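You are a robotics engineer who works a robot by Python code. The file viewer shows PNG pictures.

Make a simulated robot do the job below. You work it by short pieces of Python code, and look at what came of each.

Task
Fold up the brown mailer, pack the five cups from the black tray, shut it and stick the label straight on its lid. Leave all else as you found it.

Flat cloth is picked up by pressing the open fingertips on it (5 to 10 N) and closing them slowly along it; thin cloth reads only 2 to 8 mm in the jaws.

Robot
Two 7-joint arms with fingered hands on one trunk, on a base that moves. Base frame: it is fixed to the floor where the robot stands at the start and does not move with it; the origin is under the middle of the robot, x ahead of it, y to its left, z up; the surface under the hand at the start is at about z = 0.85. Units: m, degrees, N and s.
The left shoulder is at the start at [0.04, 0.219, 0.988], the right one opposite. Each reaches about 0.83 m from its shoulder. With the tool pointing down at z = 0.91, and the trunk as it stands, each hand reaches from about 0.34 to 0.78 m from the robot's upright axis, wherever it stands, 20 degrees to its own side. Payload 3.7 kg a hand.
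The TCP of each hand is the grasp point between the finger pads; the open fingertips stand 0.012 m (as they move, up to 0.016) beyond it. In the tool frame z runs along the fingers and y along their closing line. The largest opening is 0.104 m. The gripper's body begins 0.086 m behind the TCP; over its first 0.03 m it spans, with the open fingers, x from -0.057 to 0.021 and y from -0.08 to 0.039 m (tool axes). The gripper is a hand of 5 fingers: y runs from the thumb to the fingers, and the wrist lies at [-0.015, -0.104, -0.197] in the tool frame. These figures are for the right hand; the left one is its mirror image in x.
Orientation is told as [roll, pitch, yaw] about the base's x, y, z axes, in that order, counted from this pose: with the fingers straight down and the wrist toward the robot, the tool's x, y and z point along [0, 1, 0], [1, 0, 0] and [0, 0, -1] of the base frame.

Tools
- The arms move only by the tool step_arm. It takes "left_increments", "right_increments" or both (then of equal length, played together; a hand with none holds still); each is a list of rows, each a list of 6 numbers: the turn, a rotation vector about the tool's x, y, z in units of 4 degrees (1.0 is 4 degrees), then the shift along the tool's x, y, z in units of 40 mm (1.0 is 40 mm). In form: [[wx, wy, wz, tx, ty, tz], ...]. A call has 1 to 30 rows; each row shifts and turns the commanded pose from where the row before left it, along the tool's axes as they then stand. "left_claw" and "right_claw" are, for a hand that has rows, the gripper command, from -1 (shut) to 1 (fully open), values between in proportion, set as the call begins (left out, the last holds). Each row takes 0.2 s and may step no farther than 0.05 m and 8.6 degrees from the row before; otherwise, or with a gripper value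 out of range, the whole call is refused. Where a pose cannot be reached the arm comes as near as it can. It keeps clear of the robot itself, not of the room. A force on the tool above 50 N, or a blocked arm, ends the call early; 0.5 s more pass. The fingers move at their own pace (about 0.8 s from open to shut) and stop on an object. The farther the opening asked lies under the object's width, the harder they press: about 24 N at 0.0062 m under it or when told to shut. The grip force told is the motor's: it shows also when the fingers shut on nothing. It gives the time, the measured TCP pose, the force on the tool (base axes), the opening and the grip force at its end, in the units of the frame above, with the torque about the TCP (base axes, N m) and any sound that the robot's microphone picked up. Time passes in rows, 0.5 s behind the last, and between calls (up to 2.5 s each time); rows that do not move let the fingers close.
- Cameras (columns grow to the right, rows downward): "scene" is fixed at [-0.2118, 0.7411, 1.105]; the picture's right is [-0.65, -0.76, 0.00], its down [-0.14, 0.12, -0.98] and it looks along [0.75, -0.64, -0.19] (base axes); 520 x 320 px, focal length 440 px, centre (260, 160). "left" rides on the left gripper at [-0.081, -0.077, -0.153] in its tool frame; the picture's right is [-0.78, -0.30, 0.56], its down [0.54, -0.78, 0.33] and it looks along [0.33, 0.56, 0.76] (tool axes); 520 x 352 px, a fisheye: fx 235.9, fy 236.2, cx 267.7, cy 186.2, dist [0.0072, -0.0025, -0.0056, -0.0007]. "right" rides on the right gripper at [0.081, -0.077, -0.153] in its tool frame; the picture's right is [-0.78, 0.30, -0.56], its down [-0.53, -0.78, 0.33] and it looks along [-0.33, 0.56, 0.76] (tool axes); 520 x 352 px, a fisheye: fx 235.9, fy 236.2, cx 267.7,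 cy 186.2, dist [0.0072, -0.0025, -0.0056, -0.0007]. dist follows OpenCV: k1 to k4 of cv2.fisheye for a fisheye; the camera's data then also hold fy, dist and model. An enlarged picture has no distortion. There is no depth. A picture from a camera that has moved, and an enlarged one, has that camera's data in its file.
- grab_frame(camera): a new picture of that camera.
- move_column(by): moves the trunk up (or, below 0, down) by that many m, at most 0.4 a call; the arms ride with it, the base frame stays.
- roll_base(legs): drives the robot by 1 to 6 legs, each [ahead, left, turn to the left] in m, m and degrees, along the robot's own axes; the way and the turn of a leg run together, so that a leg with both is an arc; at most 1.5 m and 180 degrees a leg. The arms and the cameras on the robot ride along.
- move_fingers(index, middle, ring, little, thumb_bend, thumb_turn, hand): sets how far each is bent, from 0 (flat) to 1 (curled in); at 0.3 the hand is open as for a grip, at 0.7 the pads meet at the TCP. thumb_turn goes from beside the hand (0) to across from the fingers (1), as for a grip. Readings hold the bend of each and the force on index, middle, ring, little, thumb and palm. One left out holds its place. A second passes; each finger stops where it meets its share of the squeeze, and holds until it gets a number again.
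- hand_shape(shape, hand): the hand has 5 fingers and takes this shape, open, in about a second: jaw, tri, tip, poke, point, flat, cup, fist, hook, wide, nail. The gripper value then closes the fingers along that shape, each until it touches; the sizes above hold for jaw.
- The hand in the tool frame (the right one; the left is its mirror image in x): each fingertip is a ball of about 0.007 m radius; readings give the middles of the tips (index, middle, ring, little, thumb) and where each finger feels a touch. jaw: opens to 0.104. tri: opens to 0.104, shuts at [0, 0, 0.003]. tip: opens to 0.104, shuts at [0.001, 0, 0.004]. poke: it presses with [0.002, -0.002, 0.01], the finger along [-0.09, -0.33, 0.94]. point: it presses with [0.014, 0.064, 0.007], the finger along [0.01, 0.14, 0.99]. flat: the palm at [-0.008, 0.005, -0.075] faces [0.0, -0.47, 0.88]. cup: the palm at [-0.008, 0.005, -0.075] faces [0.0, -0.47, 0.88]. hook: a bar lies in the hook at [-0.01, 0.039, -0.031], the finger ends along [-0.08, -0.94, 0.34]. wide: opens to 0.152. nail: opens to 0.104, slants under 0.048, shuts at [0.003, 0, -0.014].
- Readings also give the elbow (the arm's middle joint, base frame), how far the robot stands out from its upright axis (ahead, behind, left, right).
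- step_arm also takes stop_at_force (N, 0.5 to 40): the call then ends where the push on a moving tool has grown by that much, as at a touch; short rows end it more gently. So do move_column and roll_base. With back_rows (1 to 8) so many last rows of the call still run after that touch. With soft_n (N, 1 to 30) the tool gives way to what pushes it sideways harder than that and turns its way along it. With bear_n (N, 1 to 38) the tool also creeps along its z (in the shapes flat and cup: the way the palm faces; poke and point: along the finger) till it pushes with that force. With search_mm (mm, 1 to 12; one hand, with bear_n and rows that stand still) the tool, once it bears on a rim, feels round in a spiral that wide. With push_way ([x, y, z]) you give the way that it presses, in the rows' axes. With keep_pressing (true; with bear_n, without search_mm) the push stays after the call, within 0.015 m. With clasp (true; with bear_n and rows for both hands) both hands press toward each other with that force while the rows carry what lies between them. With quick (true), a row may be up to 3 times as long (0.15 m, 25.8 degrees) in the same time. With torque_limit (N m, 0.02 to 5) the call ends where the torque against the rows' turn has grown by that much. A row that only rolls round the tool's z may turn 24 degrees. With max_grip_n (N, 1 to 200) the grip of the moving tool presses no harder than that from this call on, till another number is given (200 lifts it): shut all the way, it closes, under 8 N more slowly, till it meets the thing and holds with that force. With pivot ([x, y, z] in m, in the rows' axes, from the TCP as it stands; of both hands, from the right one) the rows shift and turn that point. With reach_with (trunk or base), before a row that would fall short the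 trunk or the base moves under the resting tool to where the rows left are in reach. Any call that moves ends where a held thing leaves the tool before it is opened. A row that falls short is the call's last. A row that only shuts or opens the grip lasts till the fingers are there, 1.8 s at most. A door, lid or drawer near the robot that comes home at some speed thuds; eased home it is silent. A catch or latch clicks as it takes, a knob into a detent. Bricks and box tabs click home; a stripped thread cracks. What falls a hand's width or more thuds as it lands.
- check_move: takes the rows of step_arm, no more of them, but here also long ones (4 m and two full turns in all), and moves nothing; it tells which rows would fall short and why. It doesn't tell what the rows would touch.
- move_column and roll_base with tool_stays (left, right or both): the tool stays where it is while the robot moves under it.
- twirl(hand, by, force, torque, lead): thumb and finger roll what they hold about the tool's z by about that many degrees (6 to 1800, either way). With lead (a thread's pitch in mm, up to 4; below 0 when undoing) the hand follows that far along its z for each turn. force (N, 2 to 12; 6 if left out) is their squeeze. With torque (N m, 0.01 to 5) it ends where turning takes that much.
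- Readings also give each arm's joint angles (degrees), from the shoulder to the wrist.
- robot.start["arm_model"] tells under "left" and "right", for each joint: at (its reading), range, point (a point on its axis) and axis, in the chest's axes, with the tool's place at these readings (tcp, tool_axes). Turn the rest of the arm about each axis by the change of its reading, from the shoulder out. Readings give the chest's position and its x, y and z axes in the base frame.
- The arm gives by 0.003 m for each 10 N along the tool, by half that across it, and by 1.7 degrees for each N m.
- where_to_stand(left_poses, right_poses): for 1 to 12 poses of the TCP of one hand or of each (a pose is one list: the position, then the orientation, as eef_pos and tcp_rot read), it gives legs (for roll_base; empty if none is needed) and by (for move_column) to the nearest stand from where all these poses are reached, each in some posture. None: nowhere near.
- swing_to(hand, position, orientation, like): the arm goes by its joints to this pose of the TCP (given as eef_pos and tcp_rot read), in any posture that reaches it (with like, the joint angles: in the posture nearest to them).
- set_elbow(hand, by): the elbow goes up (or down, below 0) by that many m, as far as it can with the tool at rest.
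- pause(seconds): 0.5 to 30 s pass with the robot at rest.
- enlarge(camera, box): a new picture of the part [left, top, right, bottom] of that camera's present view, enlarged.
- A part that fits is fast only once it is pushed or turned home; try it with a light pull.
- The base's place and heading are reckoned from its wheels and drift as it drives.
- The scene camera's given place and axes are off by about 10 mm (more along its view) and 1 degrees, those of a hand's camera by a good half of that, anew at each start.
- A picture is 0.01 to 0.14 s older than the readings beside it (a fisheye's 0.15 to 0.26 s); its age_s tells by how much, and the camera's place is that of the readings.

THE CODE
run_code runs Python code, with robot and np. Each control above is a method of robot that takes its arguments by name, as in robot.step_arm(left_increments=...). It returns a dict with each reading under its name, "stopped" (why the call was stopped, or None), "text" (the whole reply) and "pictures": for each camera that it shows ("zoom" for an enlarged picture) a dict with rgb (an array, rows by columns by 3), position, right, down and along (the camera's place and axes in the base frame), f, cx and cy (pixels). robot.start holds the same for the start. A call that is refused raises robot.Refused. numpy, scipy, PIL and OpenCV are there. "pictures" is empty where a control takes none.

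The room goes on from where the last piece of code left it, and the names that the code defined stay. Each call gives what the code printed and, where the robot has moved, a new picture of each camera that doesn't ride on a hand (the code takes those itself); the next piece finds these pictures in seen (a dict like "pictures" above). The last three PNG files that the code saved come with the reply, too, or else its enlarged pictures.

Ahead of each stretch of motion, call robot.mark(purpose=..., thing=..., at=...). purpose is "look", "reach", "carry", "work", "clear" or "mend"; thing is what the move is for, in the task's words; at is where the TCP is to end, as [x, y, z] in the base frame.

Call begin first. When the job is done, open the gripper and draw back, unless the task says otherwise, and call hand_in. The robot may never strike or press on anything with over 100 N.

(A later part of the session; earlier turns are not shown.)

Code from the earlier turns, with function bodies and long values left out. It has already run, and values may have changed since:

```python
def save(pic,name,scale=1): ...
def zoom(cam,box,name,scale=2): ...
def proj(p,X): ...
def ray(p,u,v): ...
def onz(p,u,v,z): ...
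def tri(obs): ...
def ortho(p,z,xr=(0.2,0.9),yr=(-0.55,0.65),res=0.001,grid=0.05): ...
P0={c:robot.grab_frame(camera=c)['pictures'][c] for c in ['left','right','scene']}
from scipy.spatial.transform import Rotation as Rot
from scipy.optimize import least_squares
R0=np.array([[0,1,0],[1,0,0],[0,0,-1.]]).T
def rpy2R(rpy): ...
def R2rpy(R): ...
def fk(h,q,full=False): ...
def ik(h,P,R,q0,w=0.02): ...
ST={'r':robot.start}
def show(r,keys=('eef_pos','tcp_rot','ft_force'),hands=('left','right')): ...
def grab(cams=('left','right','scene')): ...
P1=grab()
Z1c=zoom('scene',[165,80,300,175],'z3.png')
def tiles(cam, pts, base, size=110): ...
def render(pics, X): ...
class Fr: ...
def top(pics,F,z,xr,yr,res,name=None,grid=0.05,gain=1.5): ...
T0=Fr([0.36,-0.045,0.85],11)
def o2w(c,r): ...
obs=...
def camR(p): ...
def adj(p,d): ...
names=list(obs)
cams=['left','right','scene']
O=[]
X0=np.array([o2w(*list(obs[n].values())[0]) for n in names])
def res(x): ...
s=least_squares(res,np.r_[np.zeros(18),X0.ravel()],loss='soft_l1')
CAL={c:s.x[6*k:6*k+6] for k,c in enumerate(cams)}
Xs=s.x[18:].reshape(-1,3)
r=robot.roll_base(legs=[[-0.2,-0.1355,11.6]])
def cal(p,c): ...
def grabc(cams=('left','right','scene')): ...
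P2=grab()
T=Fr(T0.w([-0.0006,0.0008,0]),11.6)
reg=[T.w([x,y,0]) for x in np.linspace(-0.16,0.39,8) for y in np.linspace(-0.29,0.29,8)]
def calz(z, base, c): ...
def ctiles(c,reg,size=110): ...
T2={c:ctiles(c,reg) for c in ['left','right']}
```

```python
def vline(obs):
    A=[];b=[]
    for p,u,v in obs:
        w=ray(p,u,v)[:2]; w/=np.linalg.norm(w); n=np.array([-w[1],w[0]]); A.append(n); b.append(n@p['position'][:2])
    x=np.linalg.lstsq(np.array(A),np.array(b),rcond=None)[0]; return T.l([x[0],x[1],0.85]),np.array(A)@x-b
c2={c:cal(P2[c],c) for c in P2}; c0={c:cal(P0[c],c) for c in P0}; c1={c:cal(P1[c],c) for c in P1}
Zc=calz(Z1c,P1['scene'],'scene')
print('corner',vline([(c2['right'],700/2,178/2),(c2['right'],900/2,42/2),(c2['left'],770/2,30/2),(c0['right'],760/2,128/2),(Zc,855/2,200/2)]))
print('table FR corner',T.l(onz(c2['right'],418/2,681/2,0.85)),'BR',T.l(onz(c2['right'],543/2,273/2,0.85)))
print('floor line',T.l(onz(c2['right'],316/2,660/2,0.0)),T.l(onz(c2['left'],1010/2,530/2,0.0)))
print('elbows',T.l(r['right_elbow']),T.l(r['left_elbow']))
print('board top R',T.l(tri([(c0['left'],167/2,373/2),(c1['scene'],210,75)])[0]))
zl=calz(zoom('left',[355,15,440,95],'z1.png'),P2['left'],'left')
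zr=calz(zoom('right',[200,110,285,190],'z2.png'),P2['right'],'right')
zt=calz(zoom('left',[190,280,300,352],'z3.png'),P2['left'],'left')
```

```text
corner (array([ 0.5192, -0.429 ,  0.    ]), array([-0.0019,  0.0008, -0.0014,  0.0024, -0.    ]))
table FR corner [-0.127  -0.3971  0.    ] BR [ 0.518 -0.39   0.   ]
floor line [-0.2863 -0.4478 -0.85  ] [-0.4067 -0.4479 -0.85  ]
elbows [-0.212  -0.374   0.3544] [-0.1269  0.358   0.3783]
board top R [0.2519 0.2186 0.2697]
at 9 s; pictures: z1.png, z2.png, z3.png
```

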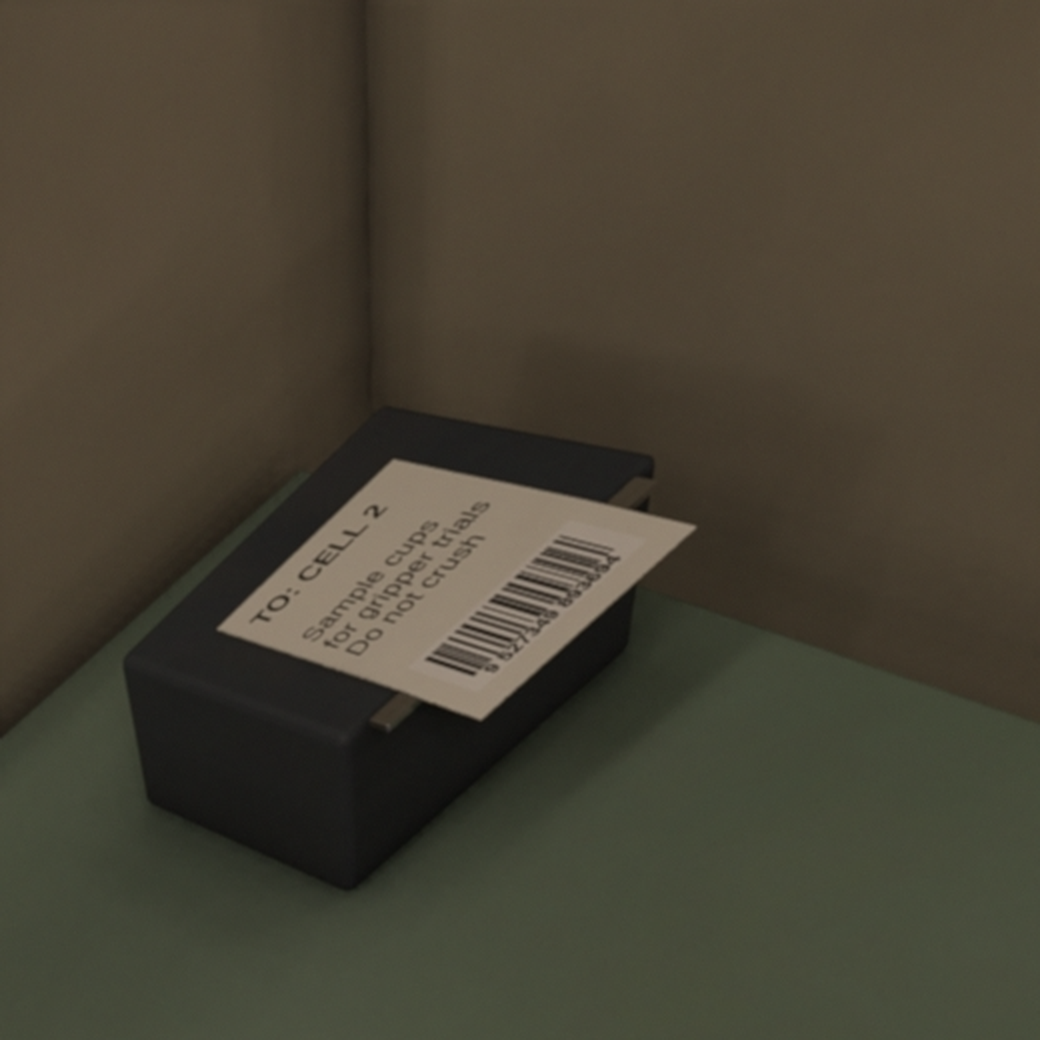

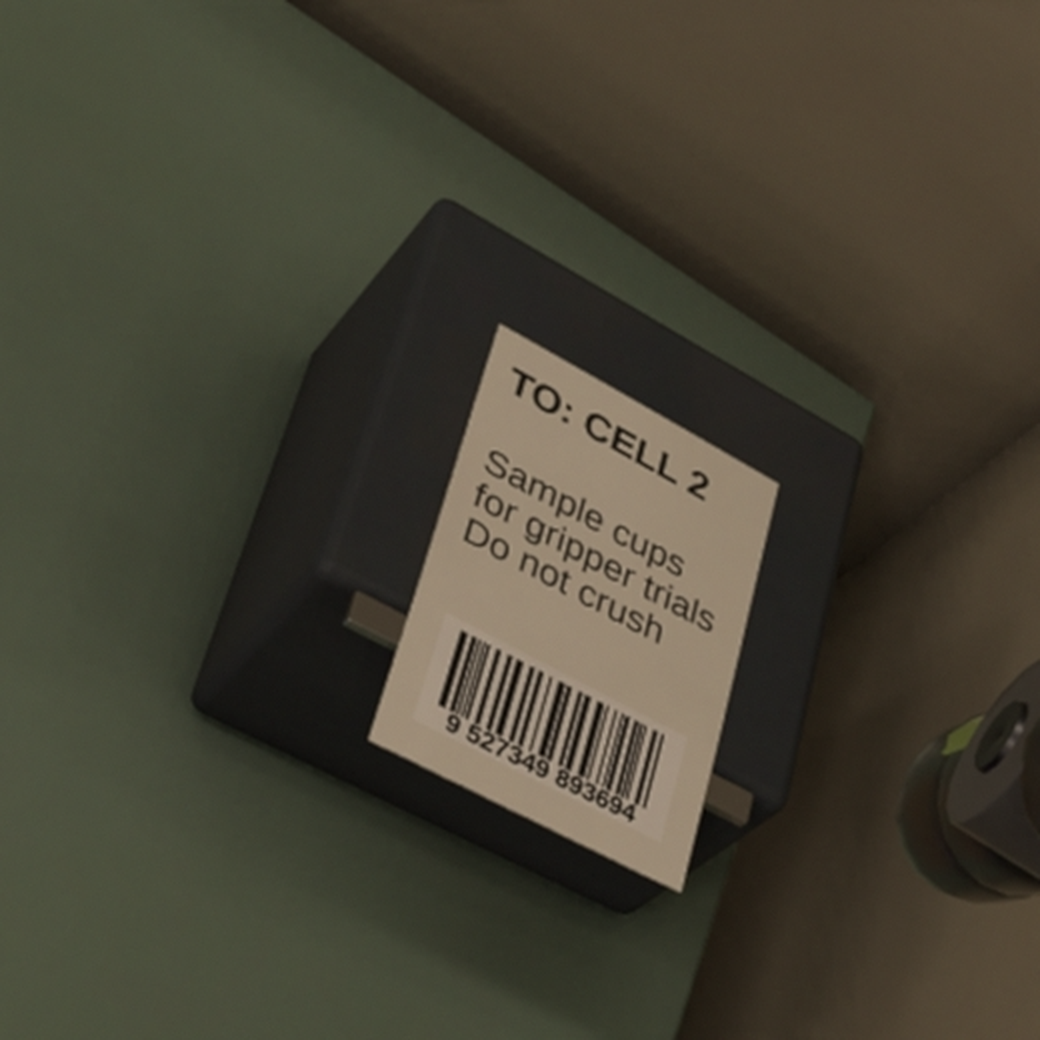

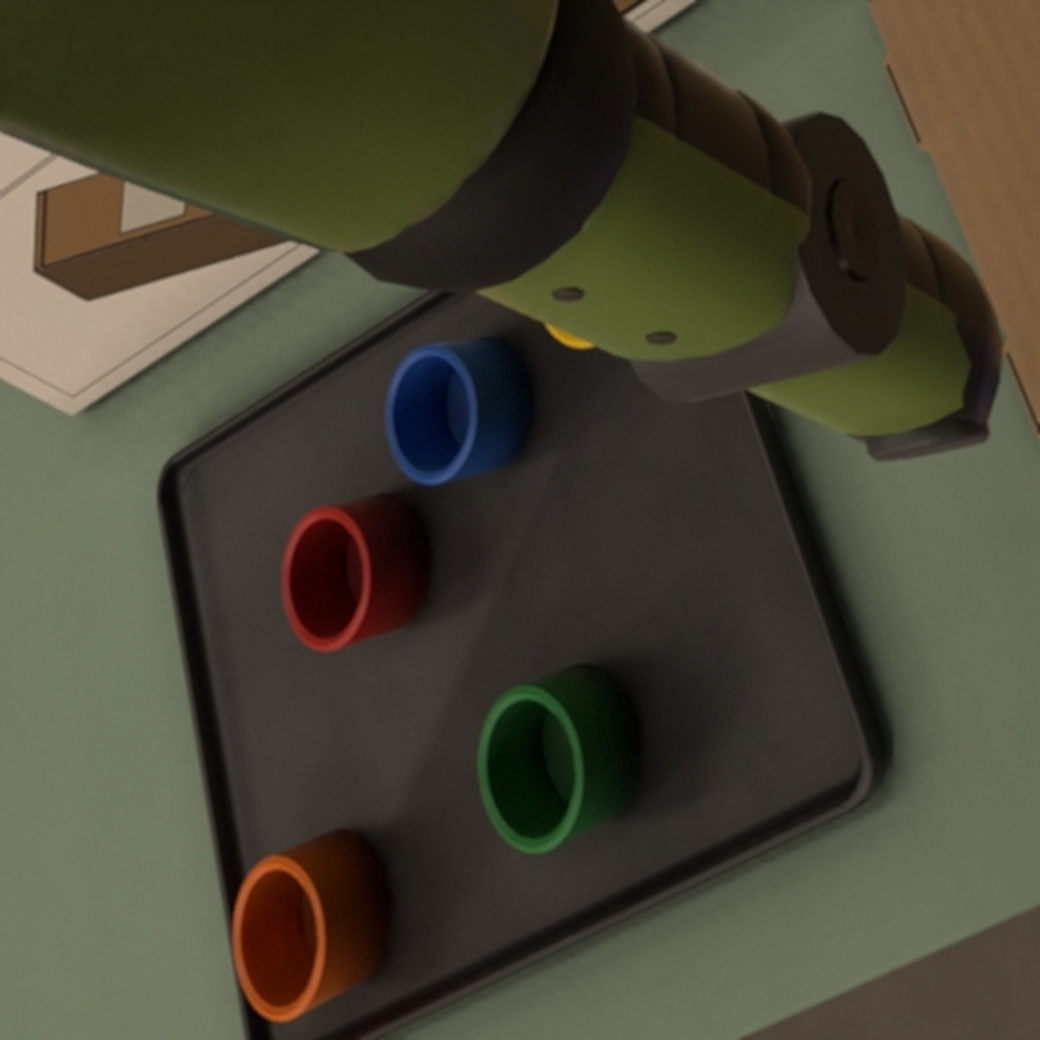

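```python
lab={'BL':((217,629),(499,324)),'BR':((394,459),(780,485)),'FR':((697,526),(683,893)),'FL':((483,720),(368,740)),'edgeL':((388,727),(345,624))}
for k,(a,b) in lab.items():
    X,e=tri([(zl,a[0]/2,a[1]/2),(zr,b[0]/2,b[1]/2)]); print(k,T.l(X),e)
Zk=calz(zoom('scene',[170,205,310,320],'z1.png'),P2['scene'],'scene')
robot.mark(purpose='reach',thing='brown mailer',at=[0.37,-0.18,1.24])
r=robot.roll_base(legs=[[-0.062,0.075,4.0]]); show(r); print(r['robot x, y, heading'],T.l(r['chest position']),r['stands out'],T.l(r['right_elbow']))
T3={c:ctiles(c,reg) for c in ['left','right']}
for c in T3: top(T3[c],T,0.0035,(-0.2,0.4),(-0.3,0.3),0.0005,'t_'+c+'.png')
```

```text
BL [ 0.3916 -0.2673  0.0676] [0.0009, 0.0009]
BR [ 0.4015 -0.3472  0.0648] [0.001, 0.001]
FR [ 0.2835 -0.3578  0.0638] [0.0008, 0.0008]
FL [ 0.2734 -0.2777  0.067 ] [0.001, 0.001]
edgeL [ 0.297  -0.2633  0.0668] [0.0003, 0.0003]
t 11.7 stopped: stopped in leg 1: the robot was blocked (the scanner: something stands in the base's way); the commanded pose is now the measured one
  left {'eef_pos': [0.3352, 0.0614, 1.209], 'tcp_rot': [0.1, 0.1, 7.7], 'ft_force': [-0.7, 0.0, -0.2]}
  right {'eef_pos': [0.4327, -0.2785, 1.24], 'tcp_rot': [0.0, 0.1, 7.6], 'ft_force': [0.0, -0.7, 0.1]}
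[-0.1302, -0.093, 7.4] [-0.4828  0.0493  0.3378] [0.607, 0.325, 0.409, 0.478] [-0.2138 -0.3694  0.3539]
at 12 s; pictures: scene, z1.png, t_left.png, t_right.png
```

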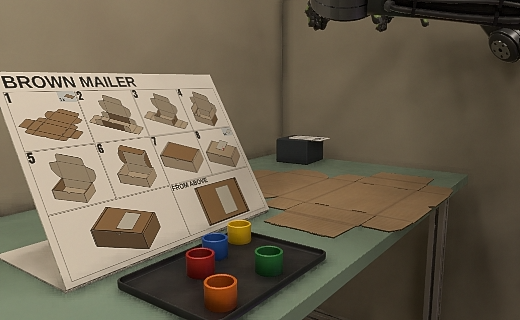

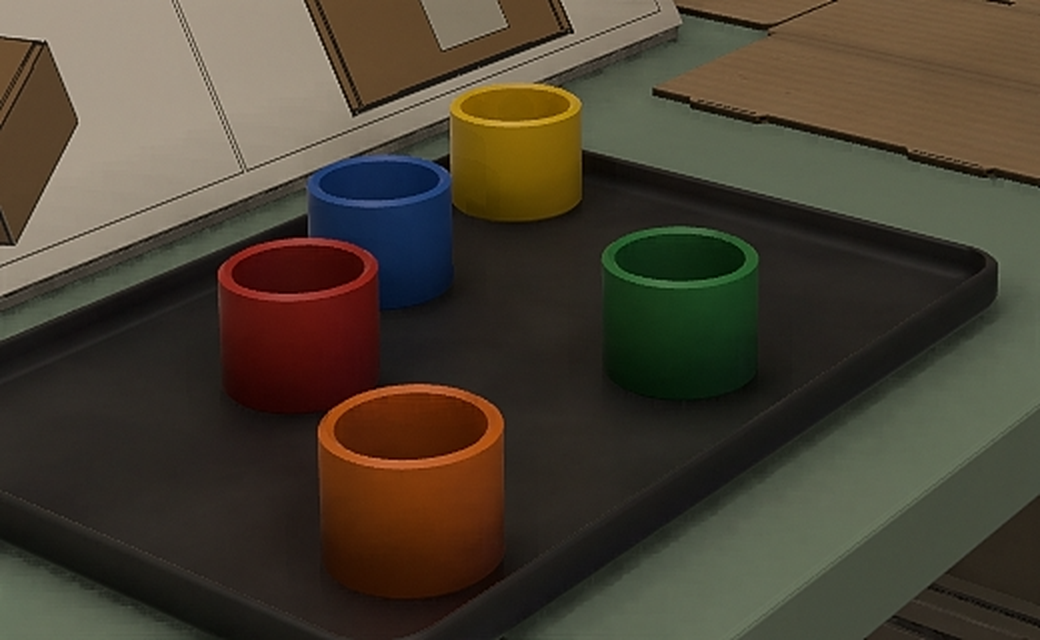

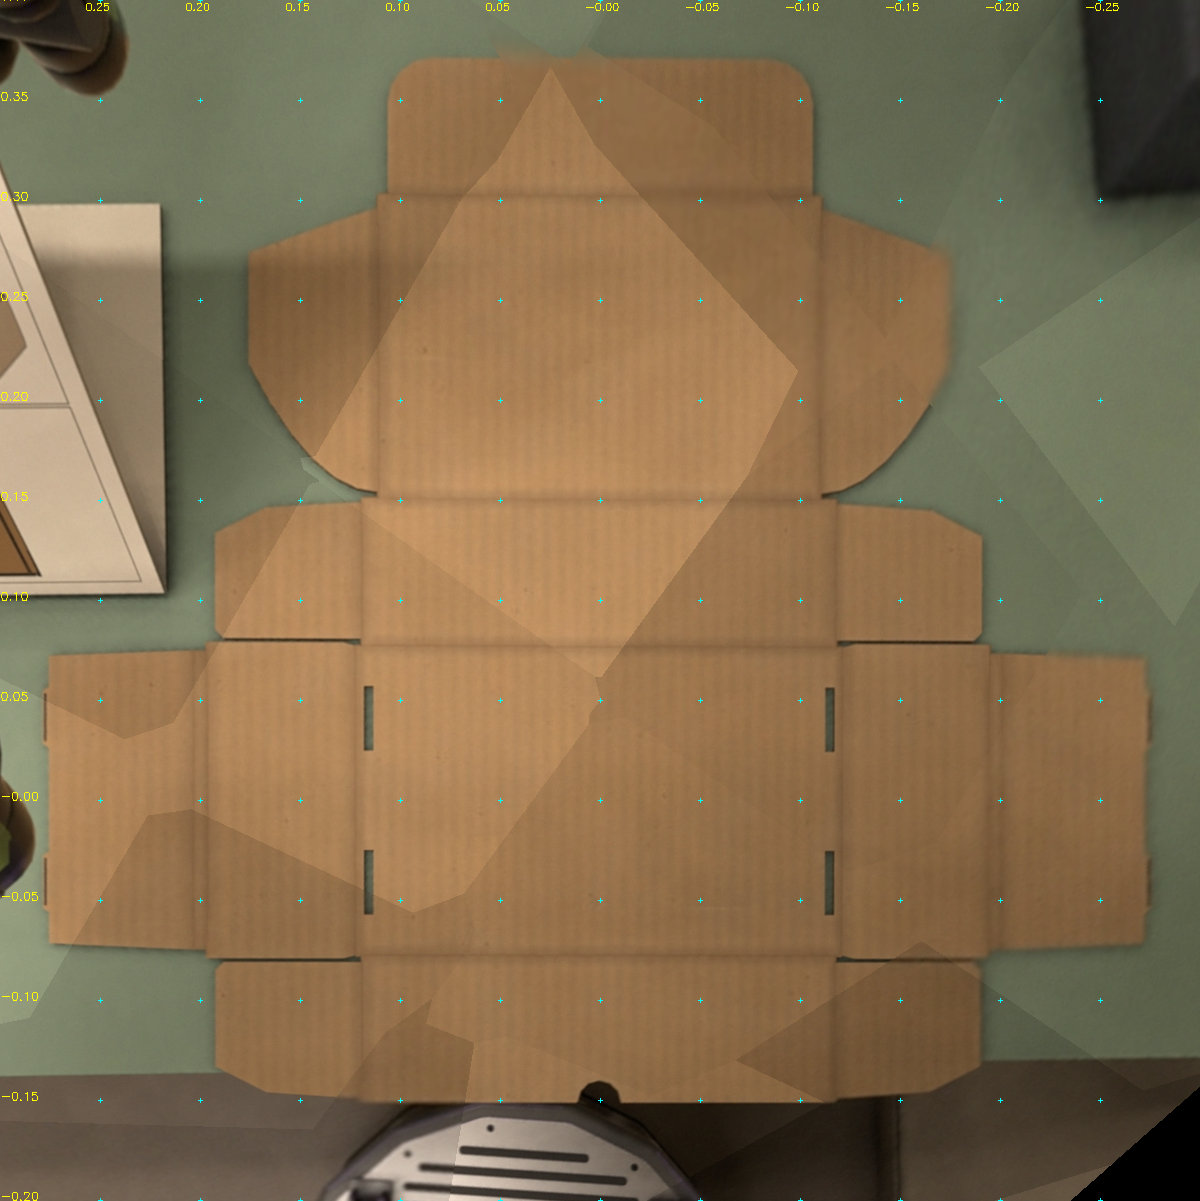

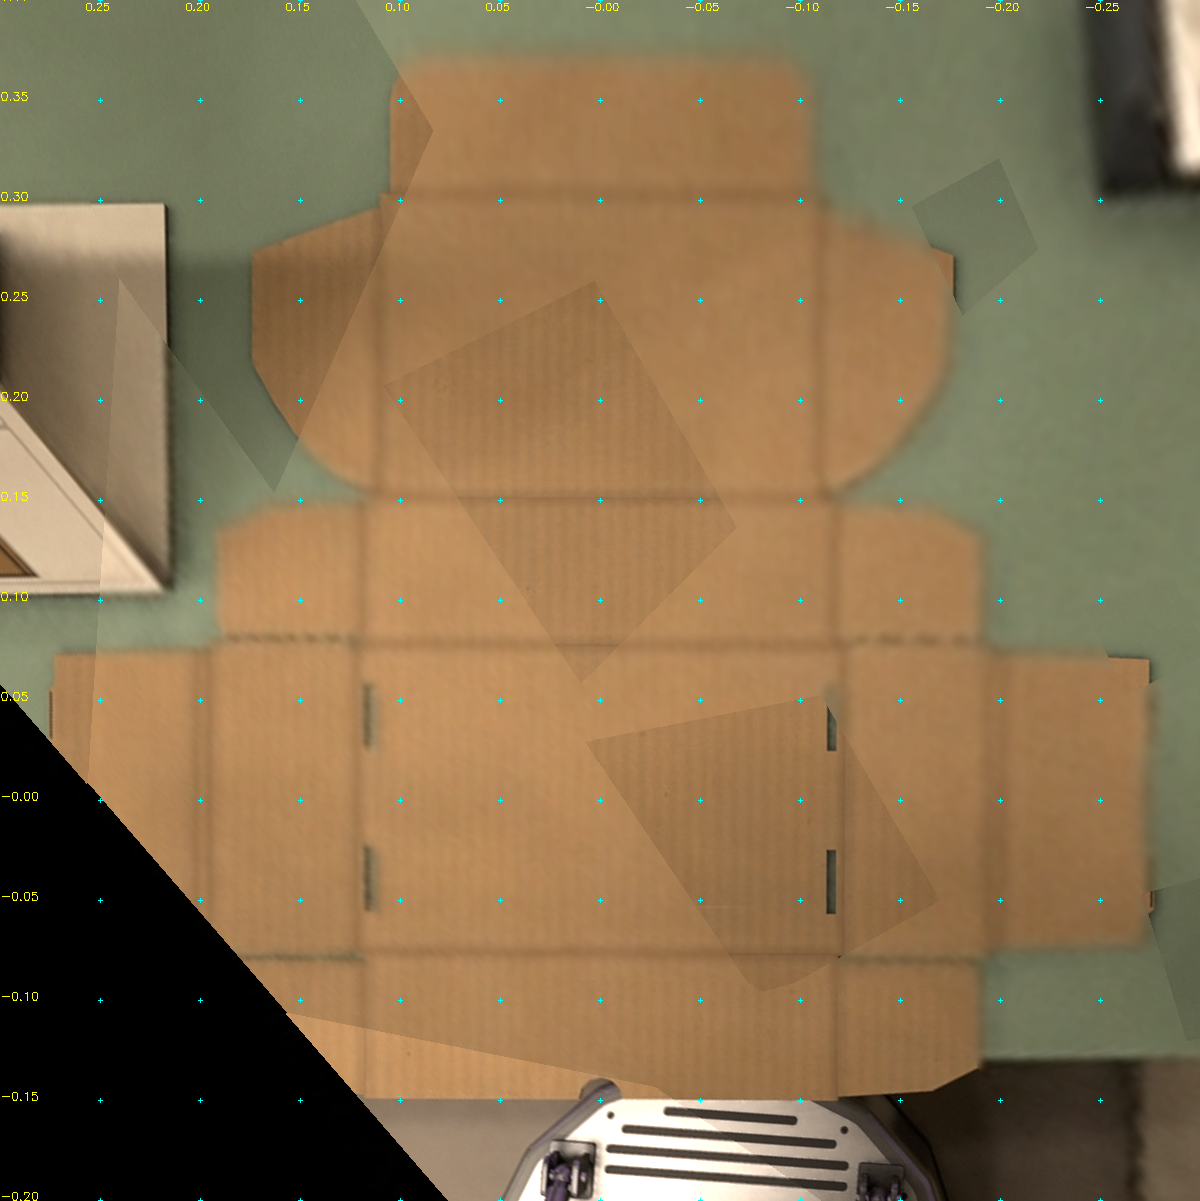

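```python
robot.mark(purpose='reach',thing='brown mailer',at=[0.425,-0.195,1.24])
r=robot.roll_base(legs=[[0.004,0.085,0.0]]); show(r); print(r['robot x, y, heading'],T.l(r['chest position']),r['stands out'],T.l(r['right_elbow']))
T3={c:ctiles(c,reg) for c in ['left','right']}
top(T3['left'],T,0.0035,(-0.2,0.2),(-0.3,0.3),0.0005,'t_left.png')
r=robot.move_fingers(hand='left',index=0.0,middle=1,ring=1,little=1,thumb_bend=0.3,thumb_turn=0.0); show(r,('fingertips','bend','shape'),('left',))
save(robot.grab_frame(camera='left')['pictures']['left'],'left.png',2)
```

```text
t 13.4 stopped: None
  left {'eef_pos': [0.329, 0.1444, 1.2103], 'tcp_rot': [0.0, 0.1, 7.6], 'ft_force': [0.2, -0.7, -0.1]}
  right {'eef_pos': [0.4256, -0.1956, 1.2406], 'tcp_rot': [-0.1, 0.1, 7.5], 'ft_force': [-0.4, 0.1, 0.9]}
[-0.135, -0.0118, 7.3] [-0.4732  0.1337  0.3375] [0.607, 0.325, 0.411, 0.476] [-0.2019 -0.2854  0.3522]
t 15.4 stopped: None
  left {'fingertips': [[-0.0094, 0.0759, -0.0055], [0.0101, -0.0122, -0.0246], [0.0246, -0.0144, -0.0204], [0.0351, -0.0108, -0.0194], [-0.0674, -0.0563, -0.0181]], 'bend': [0.17, 0.83, 0.81, 0.78, 0.3, 0.54], 'shape': 'fingers'}
at 15 s; pictures: scene, t_left.png, left.png
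```

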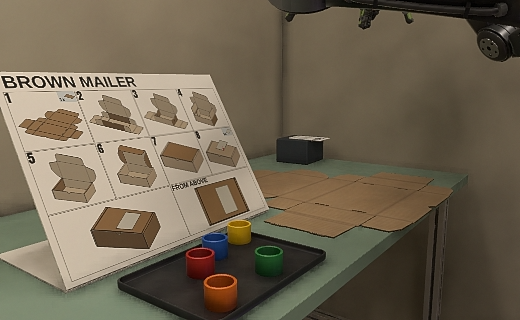

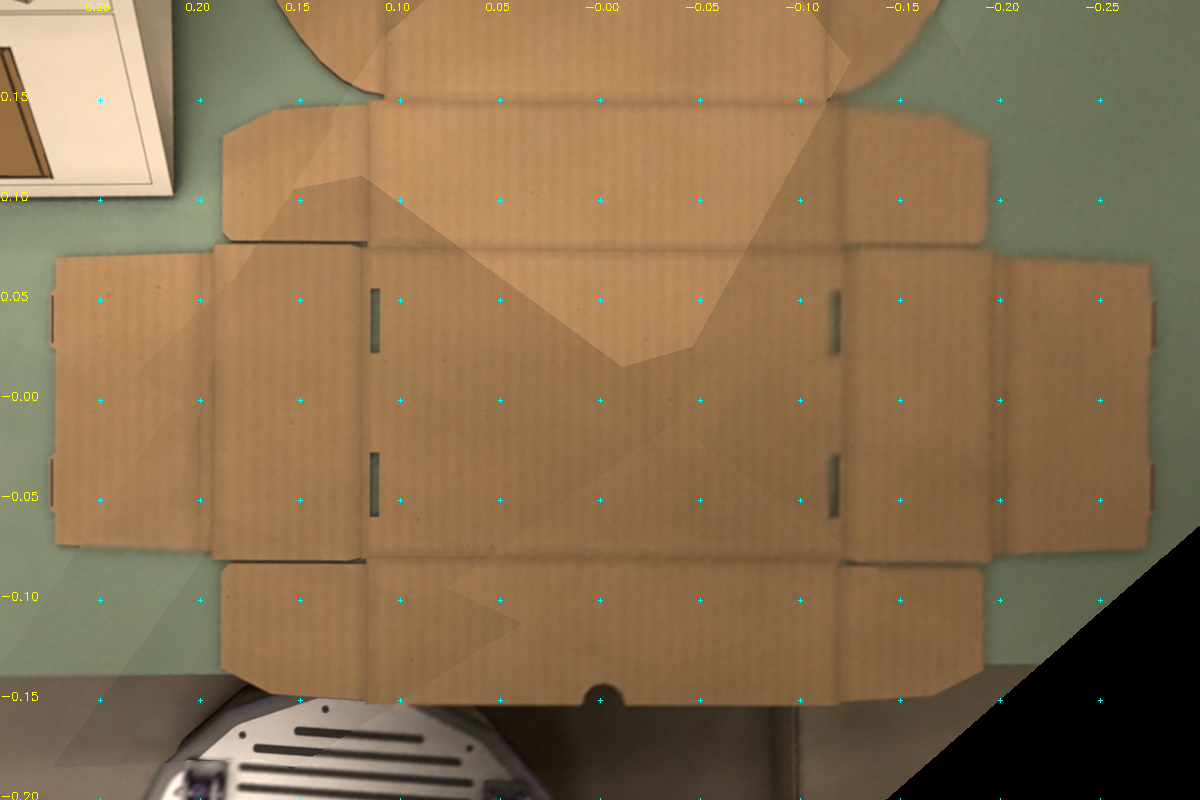

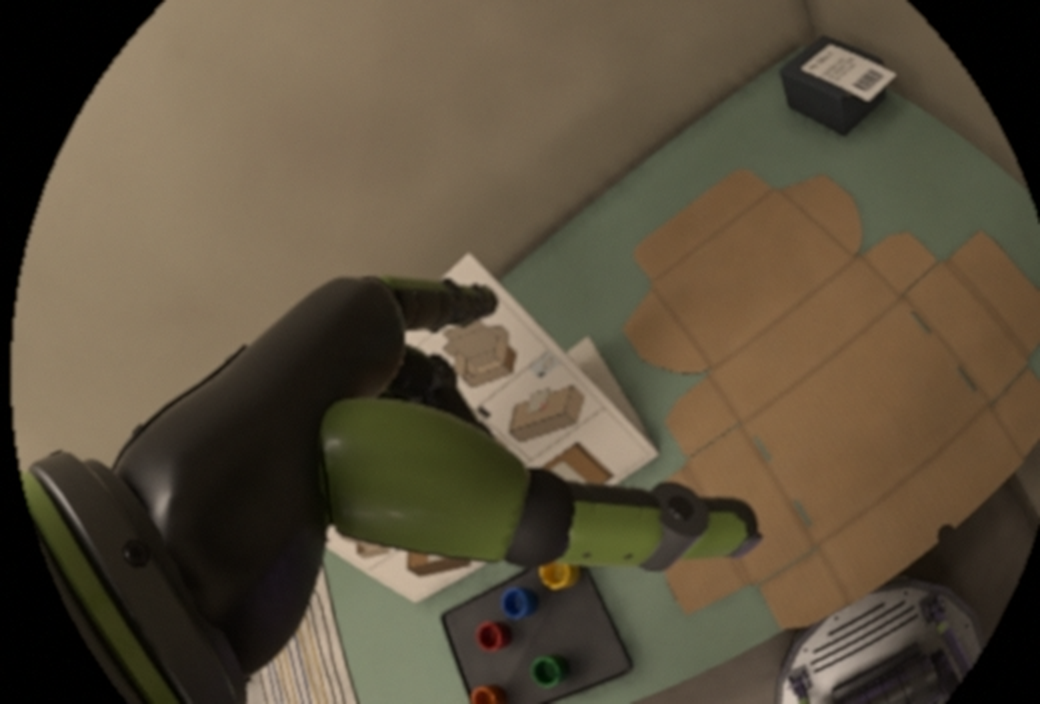

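```python
r=robot.grab_frame(camera='left'); print(r.keys()); print(r['text'][:1500])
save(r['pictures']['left'],'left.png',2)
T=Fr(T.w([-0.0012,-0.002,0]),11.45)
import inspect
print([m for m in dir(robot) if not m.startswith('_')])
```

```text
dict_keys(['stopped', 'text', 'taken', 'pictures'])
taken
['Refused', 'start']
at 15 s; pictures: left.png
```

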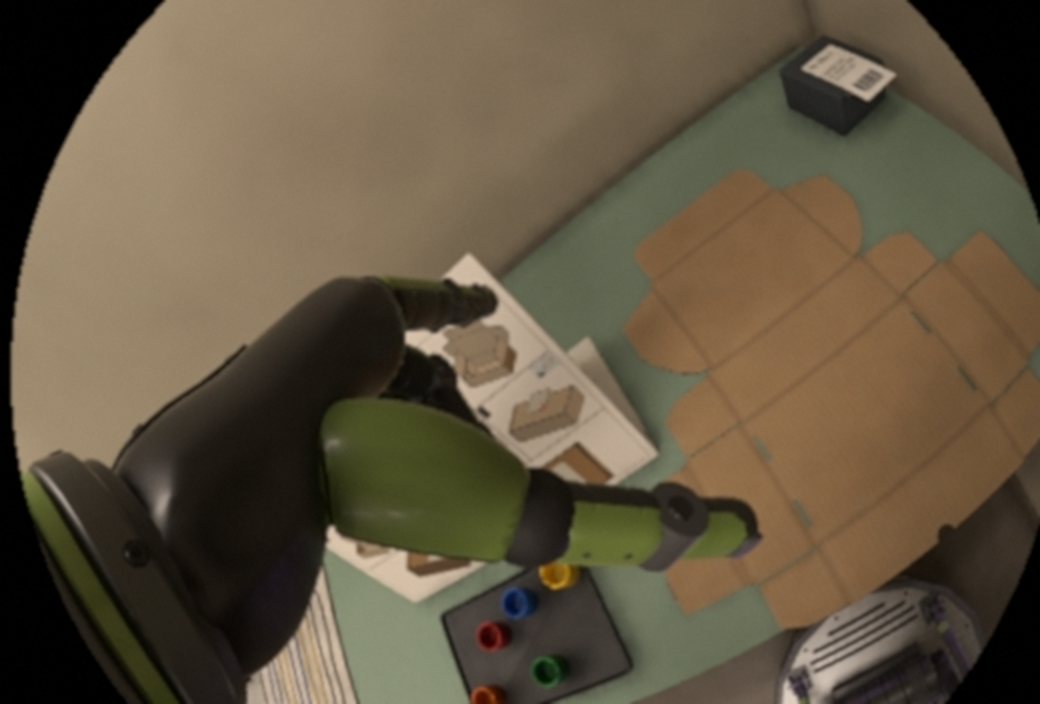

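```python
from scipy.spatial.transform import Slerp
from scipy.interpolate import PchipInterpolator, CubicSpline
B=Fr(T.o,T.yaw)
CMD={}
def meas(h,r=None):
    r=r or ST['r']; return np.array(r[h+'_eef_pos']),rpy2R(r[h+'_tcp_rot'])
def sync(hs=('left','right')):
    for h in hs: CMD[h]=meas(h)
sync()
def ori(F,yaw=0,pitch=0,roll=0):
    # pitch>0: tool y (finger side) dips; roll about the hand's forward axis; yaw in frame F
    return Rot.from_euler('ZYX',[F.yaw+yaw,pitch,roll],degrees=True).as_matrix()@R0
def pose(F,p,yaw=0,pitch=0,roll=0,tip=(0,0,0)):
    R=ori(F,yaw,pitch,roll); return F.w(p)-R@np.asarray(tip,float),R
def dense(start,wps,smooth=True,tip=(0,0,0)):
    tip=np.asarray(tip,float)
    W=[start]+list(wps); Ps=np.array([p+R@tip for p,R in W]); Rs=Rot.from_matrix([R for p,R in W])
    d=[0]
    for i in range(1,len(W)): d.append(d[-1]+max(np.linalg.norm(Ps[i]-Ps[i-1]),(Rs[i]*Rs[i-1].inv()).magnitude()*0.2,1e-5))
    d=np.array(d); s=np.unique(np.r_[np.linspace(0,d[-1],600),d]); s=np.clip(s,0,d[-1])
    PP=PchipInterpolator(d,Ps)(s) if (smooth and len(W)>2) else np.array([np.interp(s,d,Ps[:,k]) for k in range(3)]).T
    RR=Slerp(d,Rs)(s); return PP-RR.apply(tip),RR
def sample(start,wps,v=0.04,w=7.5,n=None,smooth=True,ease=True,tip=(0,0,0)):
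    PP,RR=dense(start,wps,smooth,tip)
    c=np.r_[0,np.cumsum(np.maximum(np.linalg.norm(np.diff(PP,axis=0),axis=1)/v,np.degrees((RR[1:]*RR[:-1].inv()).magnitude())/w))]+np.arange(len(PP))*1e-9
    need=c[-1]
    if n is None: n=max(1,int(np.ceil(need+(1.0 if ease and need>2 else 0)-1e-6)))
    wt=np.ones(n)
    if ease and n>3: wt[0]=0.55; wt[-1]=0.45
    tt=np.cumsum(wt)/wt.sum()*c[-1]; idx=np.interp(tt,c,np.arange(len(c)))
    sl=Slerp(np.arange(len(c)),RR)
    return [(np.array([np.interp(i,np.arange(len(c)),PP[:,k]) for k in range(3)]),sl(min(i,len(c)-1)).as_matrix()) for i in idx]
def rows(start,seq):
    P,R=start; out=[]
    for p,r in seq:
        out.append([float(x) for x in np.r_[np.degrees(Rot.from_matrix(R.T@r).as_rotvec())/4,R.T@(p-P)/0.04]]); P,R=p,r
    return out
def chest():
    r=ST['r']; return np.array(r['chest position']),np.array(r['chest axes']).T
def predict(h,seq,verbose=True):
    c,Rc=chest(); q=np.array(ST['r'][h+'_joint angles']); out=[]
    for p,R in seq:
        q,e,a=ik(h,Rc.T@(p-c),Rc.T@R,q); pts=fk(h,q,True)[2]@Rc.T+c
        out.append((q.copy(),e,a,T.l(pts[3]),T.l(pts[5])))
    if verbose:
        print(h,'n',len(seq),'max err %.4f %.1f'%(max(o[1] for o in out),max(o[2] for o in out)),'q end',np.round(out[-1][0]),'elbow',out[-1][3],'wrist',out[-1][4],'min y elbow/wrist %.3f %.3f'%(min(o[3][1] for o in out),min(o[4][1] for o in out)))
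    return out
def plan(left=None,right=None,**k):
    seqs={}; kk={h:{a:(b[h] if isinstance(b,dict) else b) for a,b in k.items() if not isinstance(b,dict) or h in b} for h in ('left','right')}
    for h,w in (('left',left),('right',right)):
        if w is not None: seqs[h]=sample(CMD[h],w,**kk[h])
    n=max(len(s) for s in seqs.values())
    for h,w in (('left',left),('right',right)):
        if w is not None and len(seqs[h])<n: seqs[h]=sample(CMD[h],w,n=n,**{a:b for a,b in kk[h].items() if a!='n'})
    return seqs
def check(seqs,pred=True):
    a={h+'_increments':rows(CMD[h],s)[:30] for h,s in seqs.items()}
    print(robot.check_move(**a)['text'])
    if pred:
        for h,s in seqs.items(): predict(h,s)
def brief(r,F=None,hands=('left','right')):
    F=F or B; ST['r']=r
    print('t',r['clock'],'stopped:',r['stopped'])
    for h in hands:
        P,R=meas(h,r); e=Rot.from_matrix(F.R.T@R@R0.T).as_euler('ZYX',degrees=True)
        print(' ',h,'tcp',F.l(P),'ypr',np.round(e,1),'F',np.round(F.R.T@np.array(r[h+'_ft_force']),1),'ff',r[h+'_finger forces'],'open',r[h+'_opening'],'err',np.round((P-CMD[h][0])@F.R*1000,1),'elbow',np.round(T.l(r[h+'_elbow']),3))
    known=('clock','left_','right_','trunk travel','robot x','stands out','chest')
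    for l in r['text'].split('\n'):
        if l.strip() and not l.startswith(known): print('  !!',l)
def tips(h,F=None,r=None):
    r=r or ST['r']; P,R=meas(h,r); return (F or B).l(np.array(r[h+'_fingertips'])@R.T+P)
def run(seqs,quiet=False,**k):
    n=len(next(iter(seqs.values()))); 
    for i0 in range(0,n,30):
        a={h+'_increments':rows(CMD[h],s[i0:i0+30]) for h,s in seqs.items()}
        r=robot.step_arm(**a,**k); ST['r']=r
        if r['stopped'] or 'bear_n' in k or 'soft_n' in k: sync(seqs.keys())
        else:
            for h,s in seqs.items(): CMD[h]=s[i0:i0+30][-1]
        if r['stopped']: break
    if not quiet: brief(r)
    return r
def go(left=None,right=None,v=0.04,w=7.5,smooth=True,ease=True,tip=(0,0,0),**k):
    return run(plan(left,right,v=v,w=w,smooth=smooth,ease=ease,tip=tip),**k)
print(B.l(CMD['left'][0]),B.l(CMD['right'][0]))
TL=np.array([-0.013,0.098,-0.03])
sq=plan(left=[pose(B,[-0.12,0.13,0.2],-25,10,tip=TL),pose(B,[-0.175,0.11,0.04],-40,15,tip=TL)],right=[pose(B,[0.02,-0.07,0.05],5,0)])
check(sq)
```

```text
[0.0066 0.1934 0.3609] [ 0.0349 -0.1607  0.3895]
left hand would fall short: row 7, 8, 9, 10, 11 (row 7: joint 4 at its end (1 is at the shoulder); short by 0.015 m and 1.0 degrees; the last pose is in reach with the trunk moved by -0.25 m; with reach_with the robot looks for a place from which the rows are in reach)
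left fingertips at the last pose, as now bent (base frame): [[0.143, 0.042, 0.873], [0.082, 0.098, 0.913], [0.086, 0.113, 0.91], [0.094, 0.12, 0.908], [0.005, 0.052, 0.918]]
right fingertips at the last pose, as now bent (base frame): [[0.445, -0.088, 0.898], [0.451, -0.104, 0.897], [0.456, -0.121, 0.901], [0.458, -0.135, 0.92], [0.335, -0.127, 0.899]]
left n 12 max err 0.0182 5.6 q end [  27.   24.  -57.  144.   32. -115.   43.] elbow [-0.2658  0.4544  0.0813] wrist [-0.2561  0.2157  0.2519] min y elbow/wrist 0.446 0.204
right n 12 max err 0.0000 0.0 q end [ 43.  40. -47. 111.  35. -81.  42.] elbow [-0.2808 -0.2942  0.1648] wrist [-0.0827 -0.094   0.2473] min y elbow/wrist -0.305 -0.165
at 15 s; pictures: scene
```

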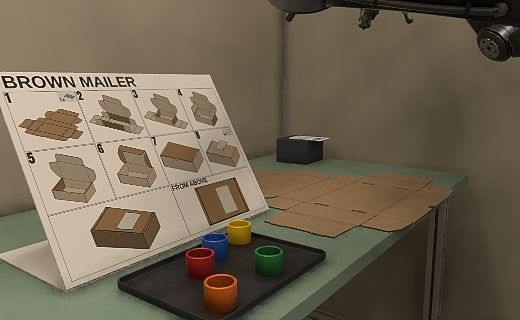

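```python
for yaw,pit,y in [(-35,15,0.035),(-45,15,0.035),(-30,10,0.03)]:
    sq=plan(left=[pose(B,[-0.11,0.06,0.2],yaw*.6,pit*.7,tip=TL),pose(B,[-0.165,y+0.005,0.04],yaw,pit,tip=TL),pose(B,[-0.16,y,-0.022],yaw,pit,tip=TL)],right=[pose(B,[0.03,-0.08,0.05],0,0)])
    check(sq)
```

```text
every row is in reach
left fingertips at the last pose, as now bent (base frame): [[0.171, -0.031, 0.811], [0.105, 0.02, 0.851], [0.108, 0.035, 0.849], [0.115, 0.043, 0.847], [0.033, -0.033, 0.857]]
right fingertips at the last pose, as now bent (base frame): [[0.459, -0.101, 0.899], [0.463, -0.117, 0.898], [0.467, -0.134, 0.902], [0.468, -0.149, 0.921], [0.345, -0.13, 0.899]]
left n 14 max err 0.0000 0.0 q end [  65.   18. -104.  130.   36.  -88.   85.] elbow [-0.1378  0.4078  0.2029] wrist [-0.2687  0.1453  0.1919] min y elbow/wrist 0.383 0.145
right n 14 max err 0.0000 0.0 q end [ 44.  40. -48. 109.  33. -82.  45.] elbow [-0.2764 -0.2921  0.1666] wrist [-0.0744 -0.0949  0.2473] min y elbow/wrist -0.304 -0.165
every row is in reach
left fingertips at the last pose, as now bent (base frame): [[0.174, -0.027, 0.81], [0.118, 0.035, 0.85], [0.123, 0.049, 0.848], [0.132, 0.056, 0.846], [0.038, -0.004, 0.856]]
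right fingertips at the last pose, as now bent (base frame): [[0.459, -0.101, 0.899], [0.463, -0.117, 0.898], [0.467, -0.134, 0.902], [0.468, -0.149, 0.921], [0.345, -0.13, 0.899]]
left n 14 max err 0.0000 0.0 q end [ 61.  24. -99. 130.  36. -84.  68.] elbow [-0.1519  0.4398  0.1926] wrist [-0.2479  0.1625  0.1919] min y elbow/wrist 0.400 0.161
right n 14 max err 0.0000 0.0 q end [ 44.  40. -48. 109.  33. -82.  45.] elbow [-0.2764 -0.2921  0.1666] wrist [-0.0744 -0.0949  0.2473] min y elbow/wrist -0.304 -0.165
every row is in reach
left fingertips at the last pose, as now bent (base frame): [[0.173, -0.038, 0.808], [0.1, 0.008, 0.841], [0.101, 0.023, 0.839], [0.108, 0.031, 0.837], [0.032, -0.051, 0.843]]
right fingertips at the last pose, as now bent (base frame): [[0.459, -0.101, 0.898], [0.463, -0.117, 0.897], [0.467, -0.134, 0.901], [0.468, -0.149, 0.92], [0.346, -0.13, 0.899]]
left n 15 max err 0.0000 0.0 q end [  67.   13. -111.  130.   29.  -90.   98.] elbow [-0.1313  0.3822  0.2079] wrist [-0.2935  0.1394  0.1778] min y elbow/wrist 0.367 0.139
right n 15 max err 0.0000 0.0 q end [ 44.  40. -48. 109.  33. -82.  45.] elbow [-0.2764 -0.2921  0.1666] wrist [-0.0744 -0.0949  0.2473] min y elbow/wrist -0.304 -0.166
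at 15 s; pictures: scene
```

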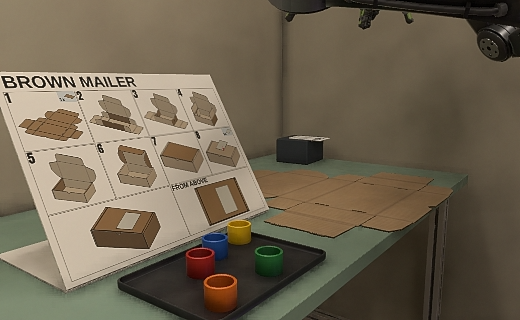

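```python
def mark(purpose,thing,p,F=None): robot.mark(purpose=purpose,thing=thing,at=[round(float(x),3) for x in (F or B).w(p)])
mark('reach','brown mailer',[0.03,-0.08,0.015])
r=go(left=[pose(B,[-0.11,0.06,0.2],-21,10,tip=TL),pose(B,[-0.168,0.04,0.03],-35,15,tip=TL)],right=[pose(B,[0.03,-0.08,0.03],0,0)],right_claw=-0.55)
print(r['left_fingertips'],r['left_bend'],r['right_fingertips']); print(tips('left'),tips('right'),r['left_joint angles'],r['right_joint angles'])
def shots(cams=('left','right'),s=2):
    P=grabc(cams)
    for c in cams: save(P[c],c+'.png',s)
    return P
P=shots()
```

```text
t 19.3 stopped: None
  left tcp [-0.2436  0.1101  0.0265] ypr [-35.2  15.1   0.1] F [-1.3  0.4  0.9] ff [0.0, 0.1, 0.0, 0.1, 0.0, 0.0] open 0.1522 err [0.9 0.7 0.1] elbow [-0.108  0.386  0.295]
  right tcp [ 0.0299 -0.0801  0.031 ] ypr [-0.1  0.   0. ] F [ 0.3 -0.3  0.2] ff [0.2, 0.0, 0.1, 0.0, 0.0, 0.0] open 0.0234 err [-0.1 -0.1  1. ] elbow [-0.273 -0.308  0.192]
  !! left joints allow a turn about the tool's z of: [250.0, -80.0]
  !! right joints allow a turn about the tool's z of: [130.0, -200.0]
  !! stops so far: 2
[[-0.0114, 0.0957, -0.0236], [0.0102, -0.0074, -0.0579], [0.0257, -0.0084, -0.0629], [0.0349, -0.0162, -0.0594], [-0.108, -0.0276, -0.0804]] [0.0, 1.0, 1.0, 0.95, 0.29, 0.01] [[0.0068, 0.0185, 0.0035], [-0.0104, 0.0197, 0.0048], [-0.0275, 0.02, 0.0001], [-0.0436, 0.0222, -0.012], [-0.0002, -0.0194, 0.0035]]
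[[-0.1696  0.044   0.0243]
 [-0.2313  0.1138  0.0843]
 [-0.2221  0.1262  0.0895]
 [-0.2237  0.1386  0.0881]
 [-0.3105  0.025   0.1111]] [[ 0.0484 -0.0733  0.0275]
 [ 0.0496 -0.0905  0.0262]
 [ 0.0499 -0.1076  0.0309]
 [ 0.0521 -0.1237  0.043 ]
 [ 0.0105 -0.0803  0.0275]] [83.4, 13.9, -108.5, 137.0, 48.6, -83.7, 97.3] [50.0, 43.7, -58.6, 108.4, 35.2, -75.8, 51.7]
at 19 s; pictures: scene, left.png, right.png
```

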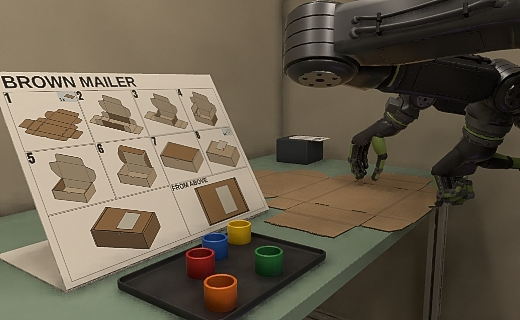

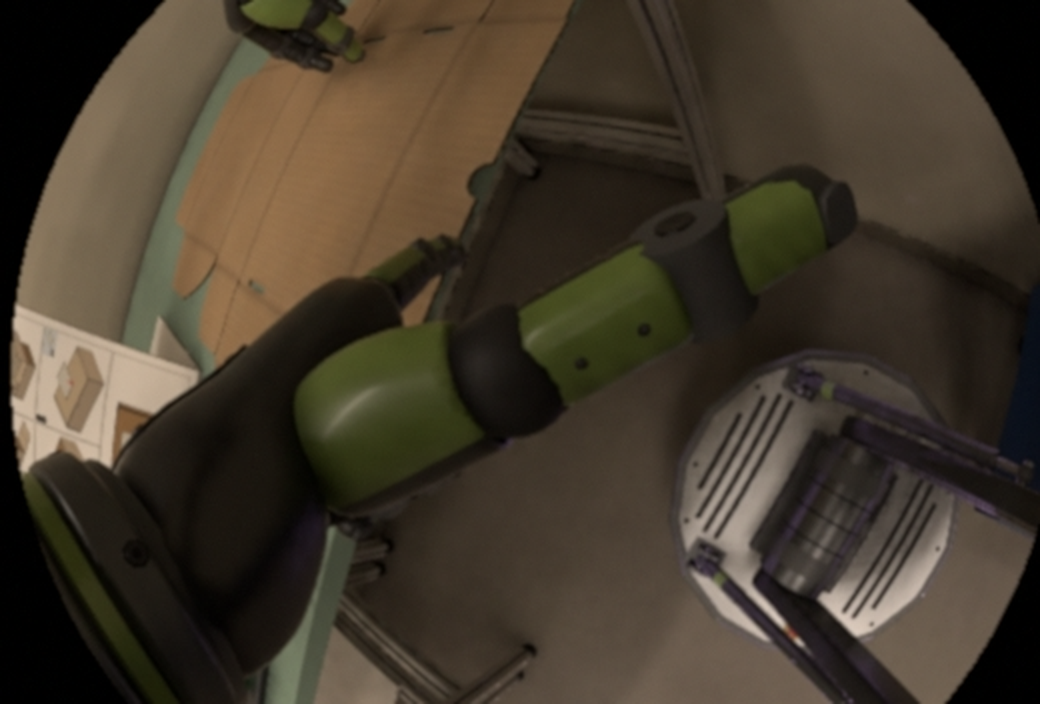

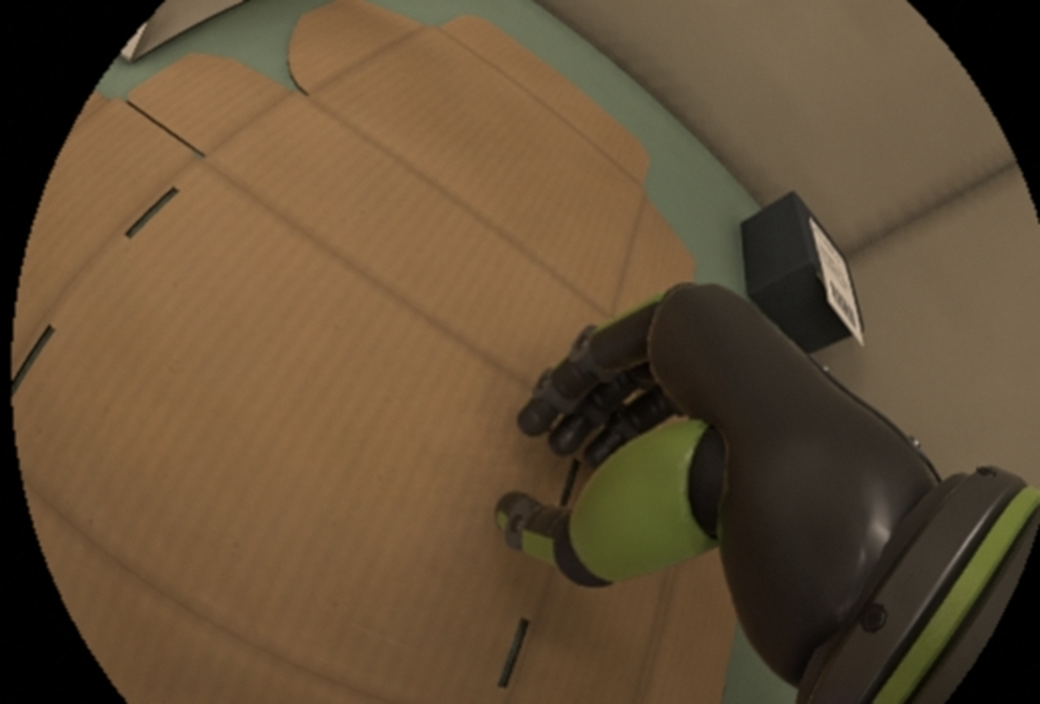

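```python
TL=np.array([-0.0114,0.0957,-0.0236])
mark('work','brown mailer',[0.03,-0.08,0.014])
r=go(right=[pose(B,[0.03,-0.08,0.008],0,0)],v=0.005,ease=False,stop_at_force=4)
print(tips('right'))
def sz(box,name='z1.png',s=2):
    b=robot.grab_frame(camera='scene')['pictures']['scene']; return calz(zoom('scene',box,name,s),b,'scene')
z=sz([340,110,500,230])
```

```text
t 20.9 stopped: stopped in row 5 (right hand): the force on the tool changed by as much as was asked; the commanded pose now lies on the row's line, as far along as the tool got
  left tcp [-0.2438  0.1099  0.0269] ypr [-35.2  15.1   0.1] F [-0.4  0.9 -0.3] ff [0.0, 0.1, 0.1, 0.0, 0.1, 0.1] open 0.1522 err [0.6 0.5 0.5] elbow [-0.108  0.386  0.295]
  right tcp [ 0.0316 -0.0789  0.0151] ypr [0.1 0.1 0. ] F [0.3 0.1 0.2] ff [0.1, 0.1, 0.0, 0.0, 1.0, 0.1] open 0.0234 err [0. 0. 0.] elbow [-0.279 -0.305  0.184]
  !! right joints allow a turn about the tool's z of: [60.0, -200.0]
  !! stops so far: 2
  !! stopped in row 5 (right hand): the force on the tool changed by as much as was asked; the commanded pose now lies on the row's line, as far along as the tool got
[[ 0.0497 -0.0733  0.0115]
 [ 0.0492 -0.0903  0.0109]
 [ 0.0516 -0.1064  0.015 ]
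 [ 0.0538 -0.1225  0.0271]
 [ 0.0118 -0.0797  0.012 ]]
at 21 s; pictures: scene, z1.png
```

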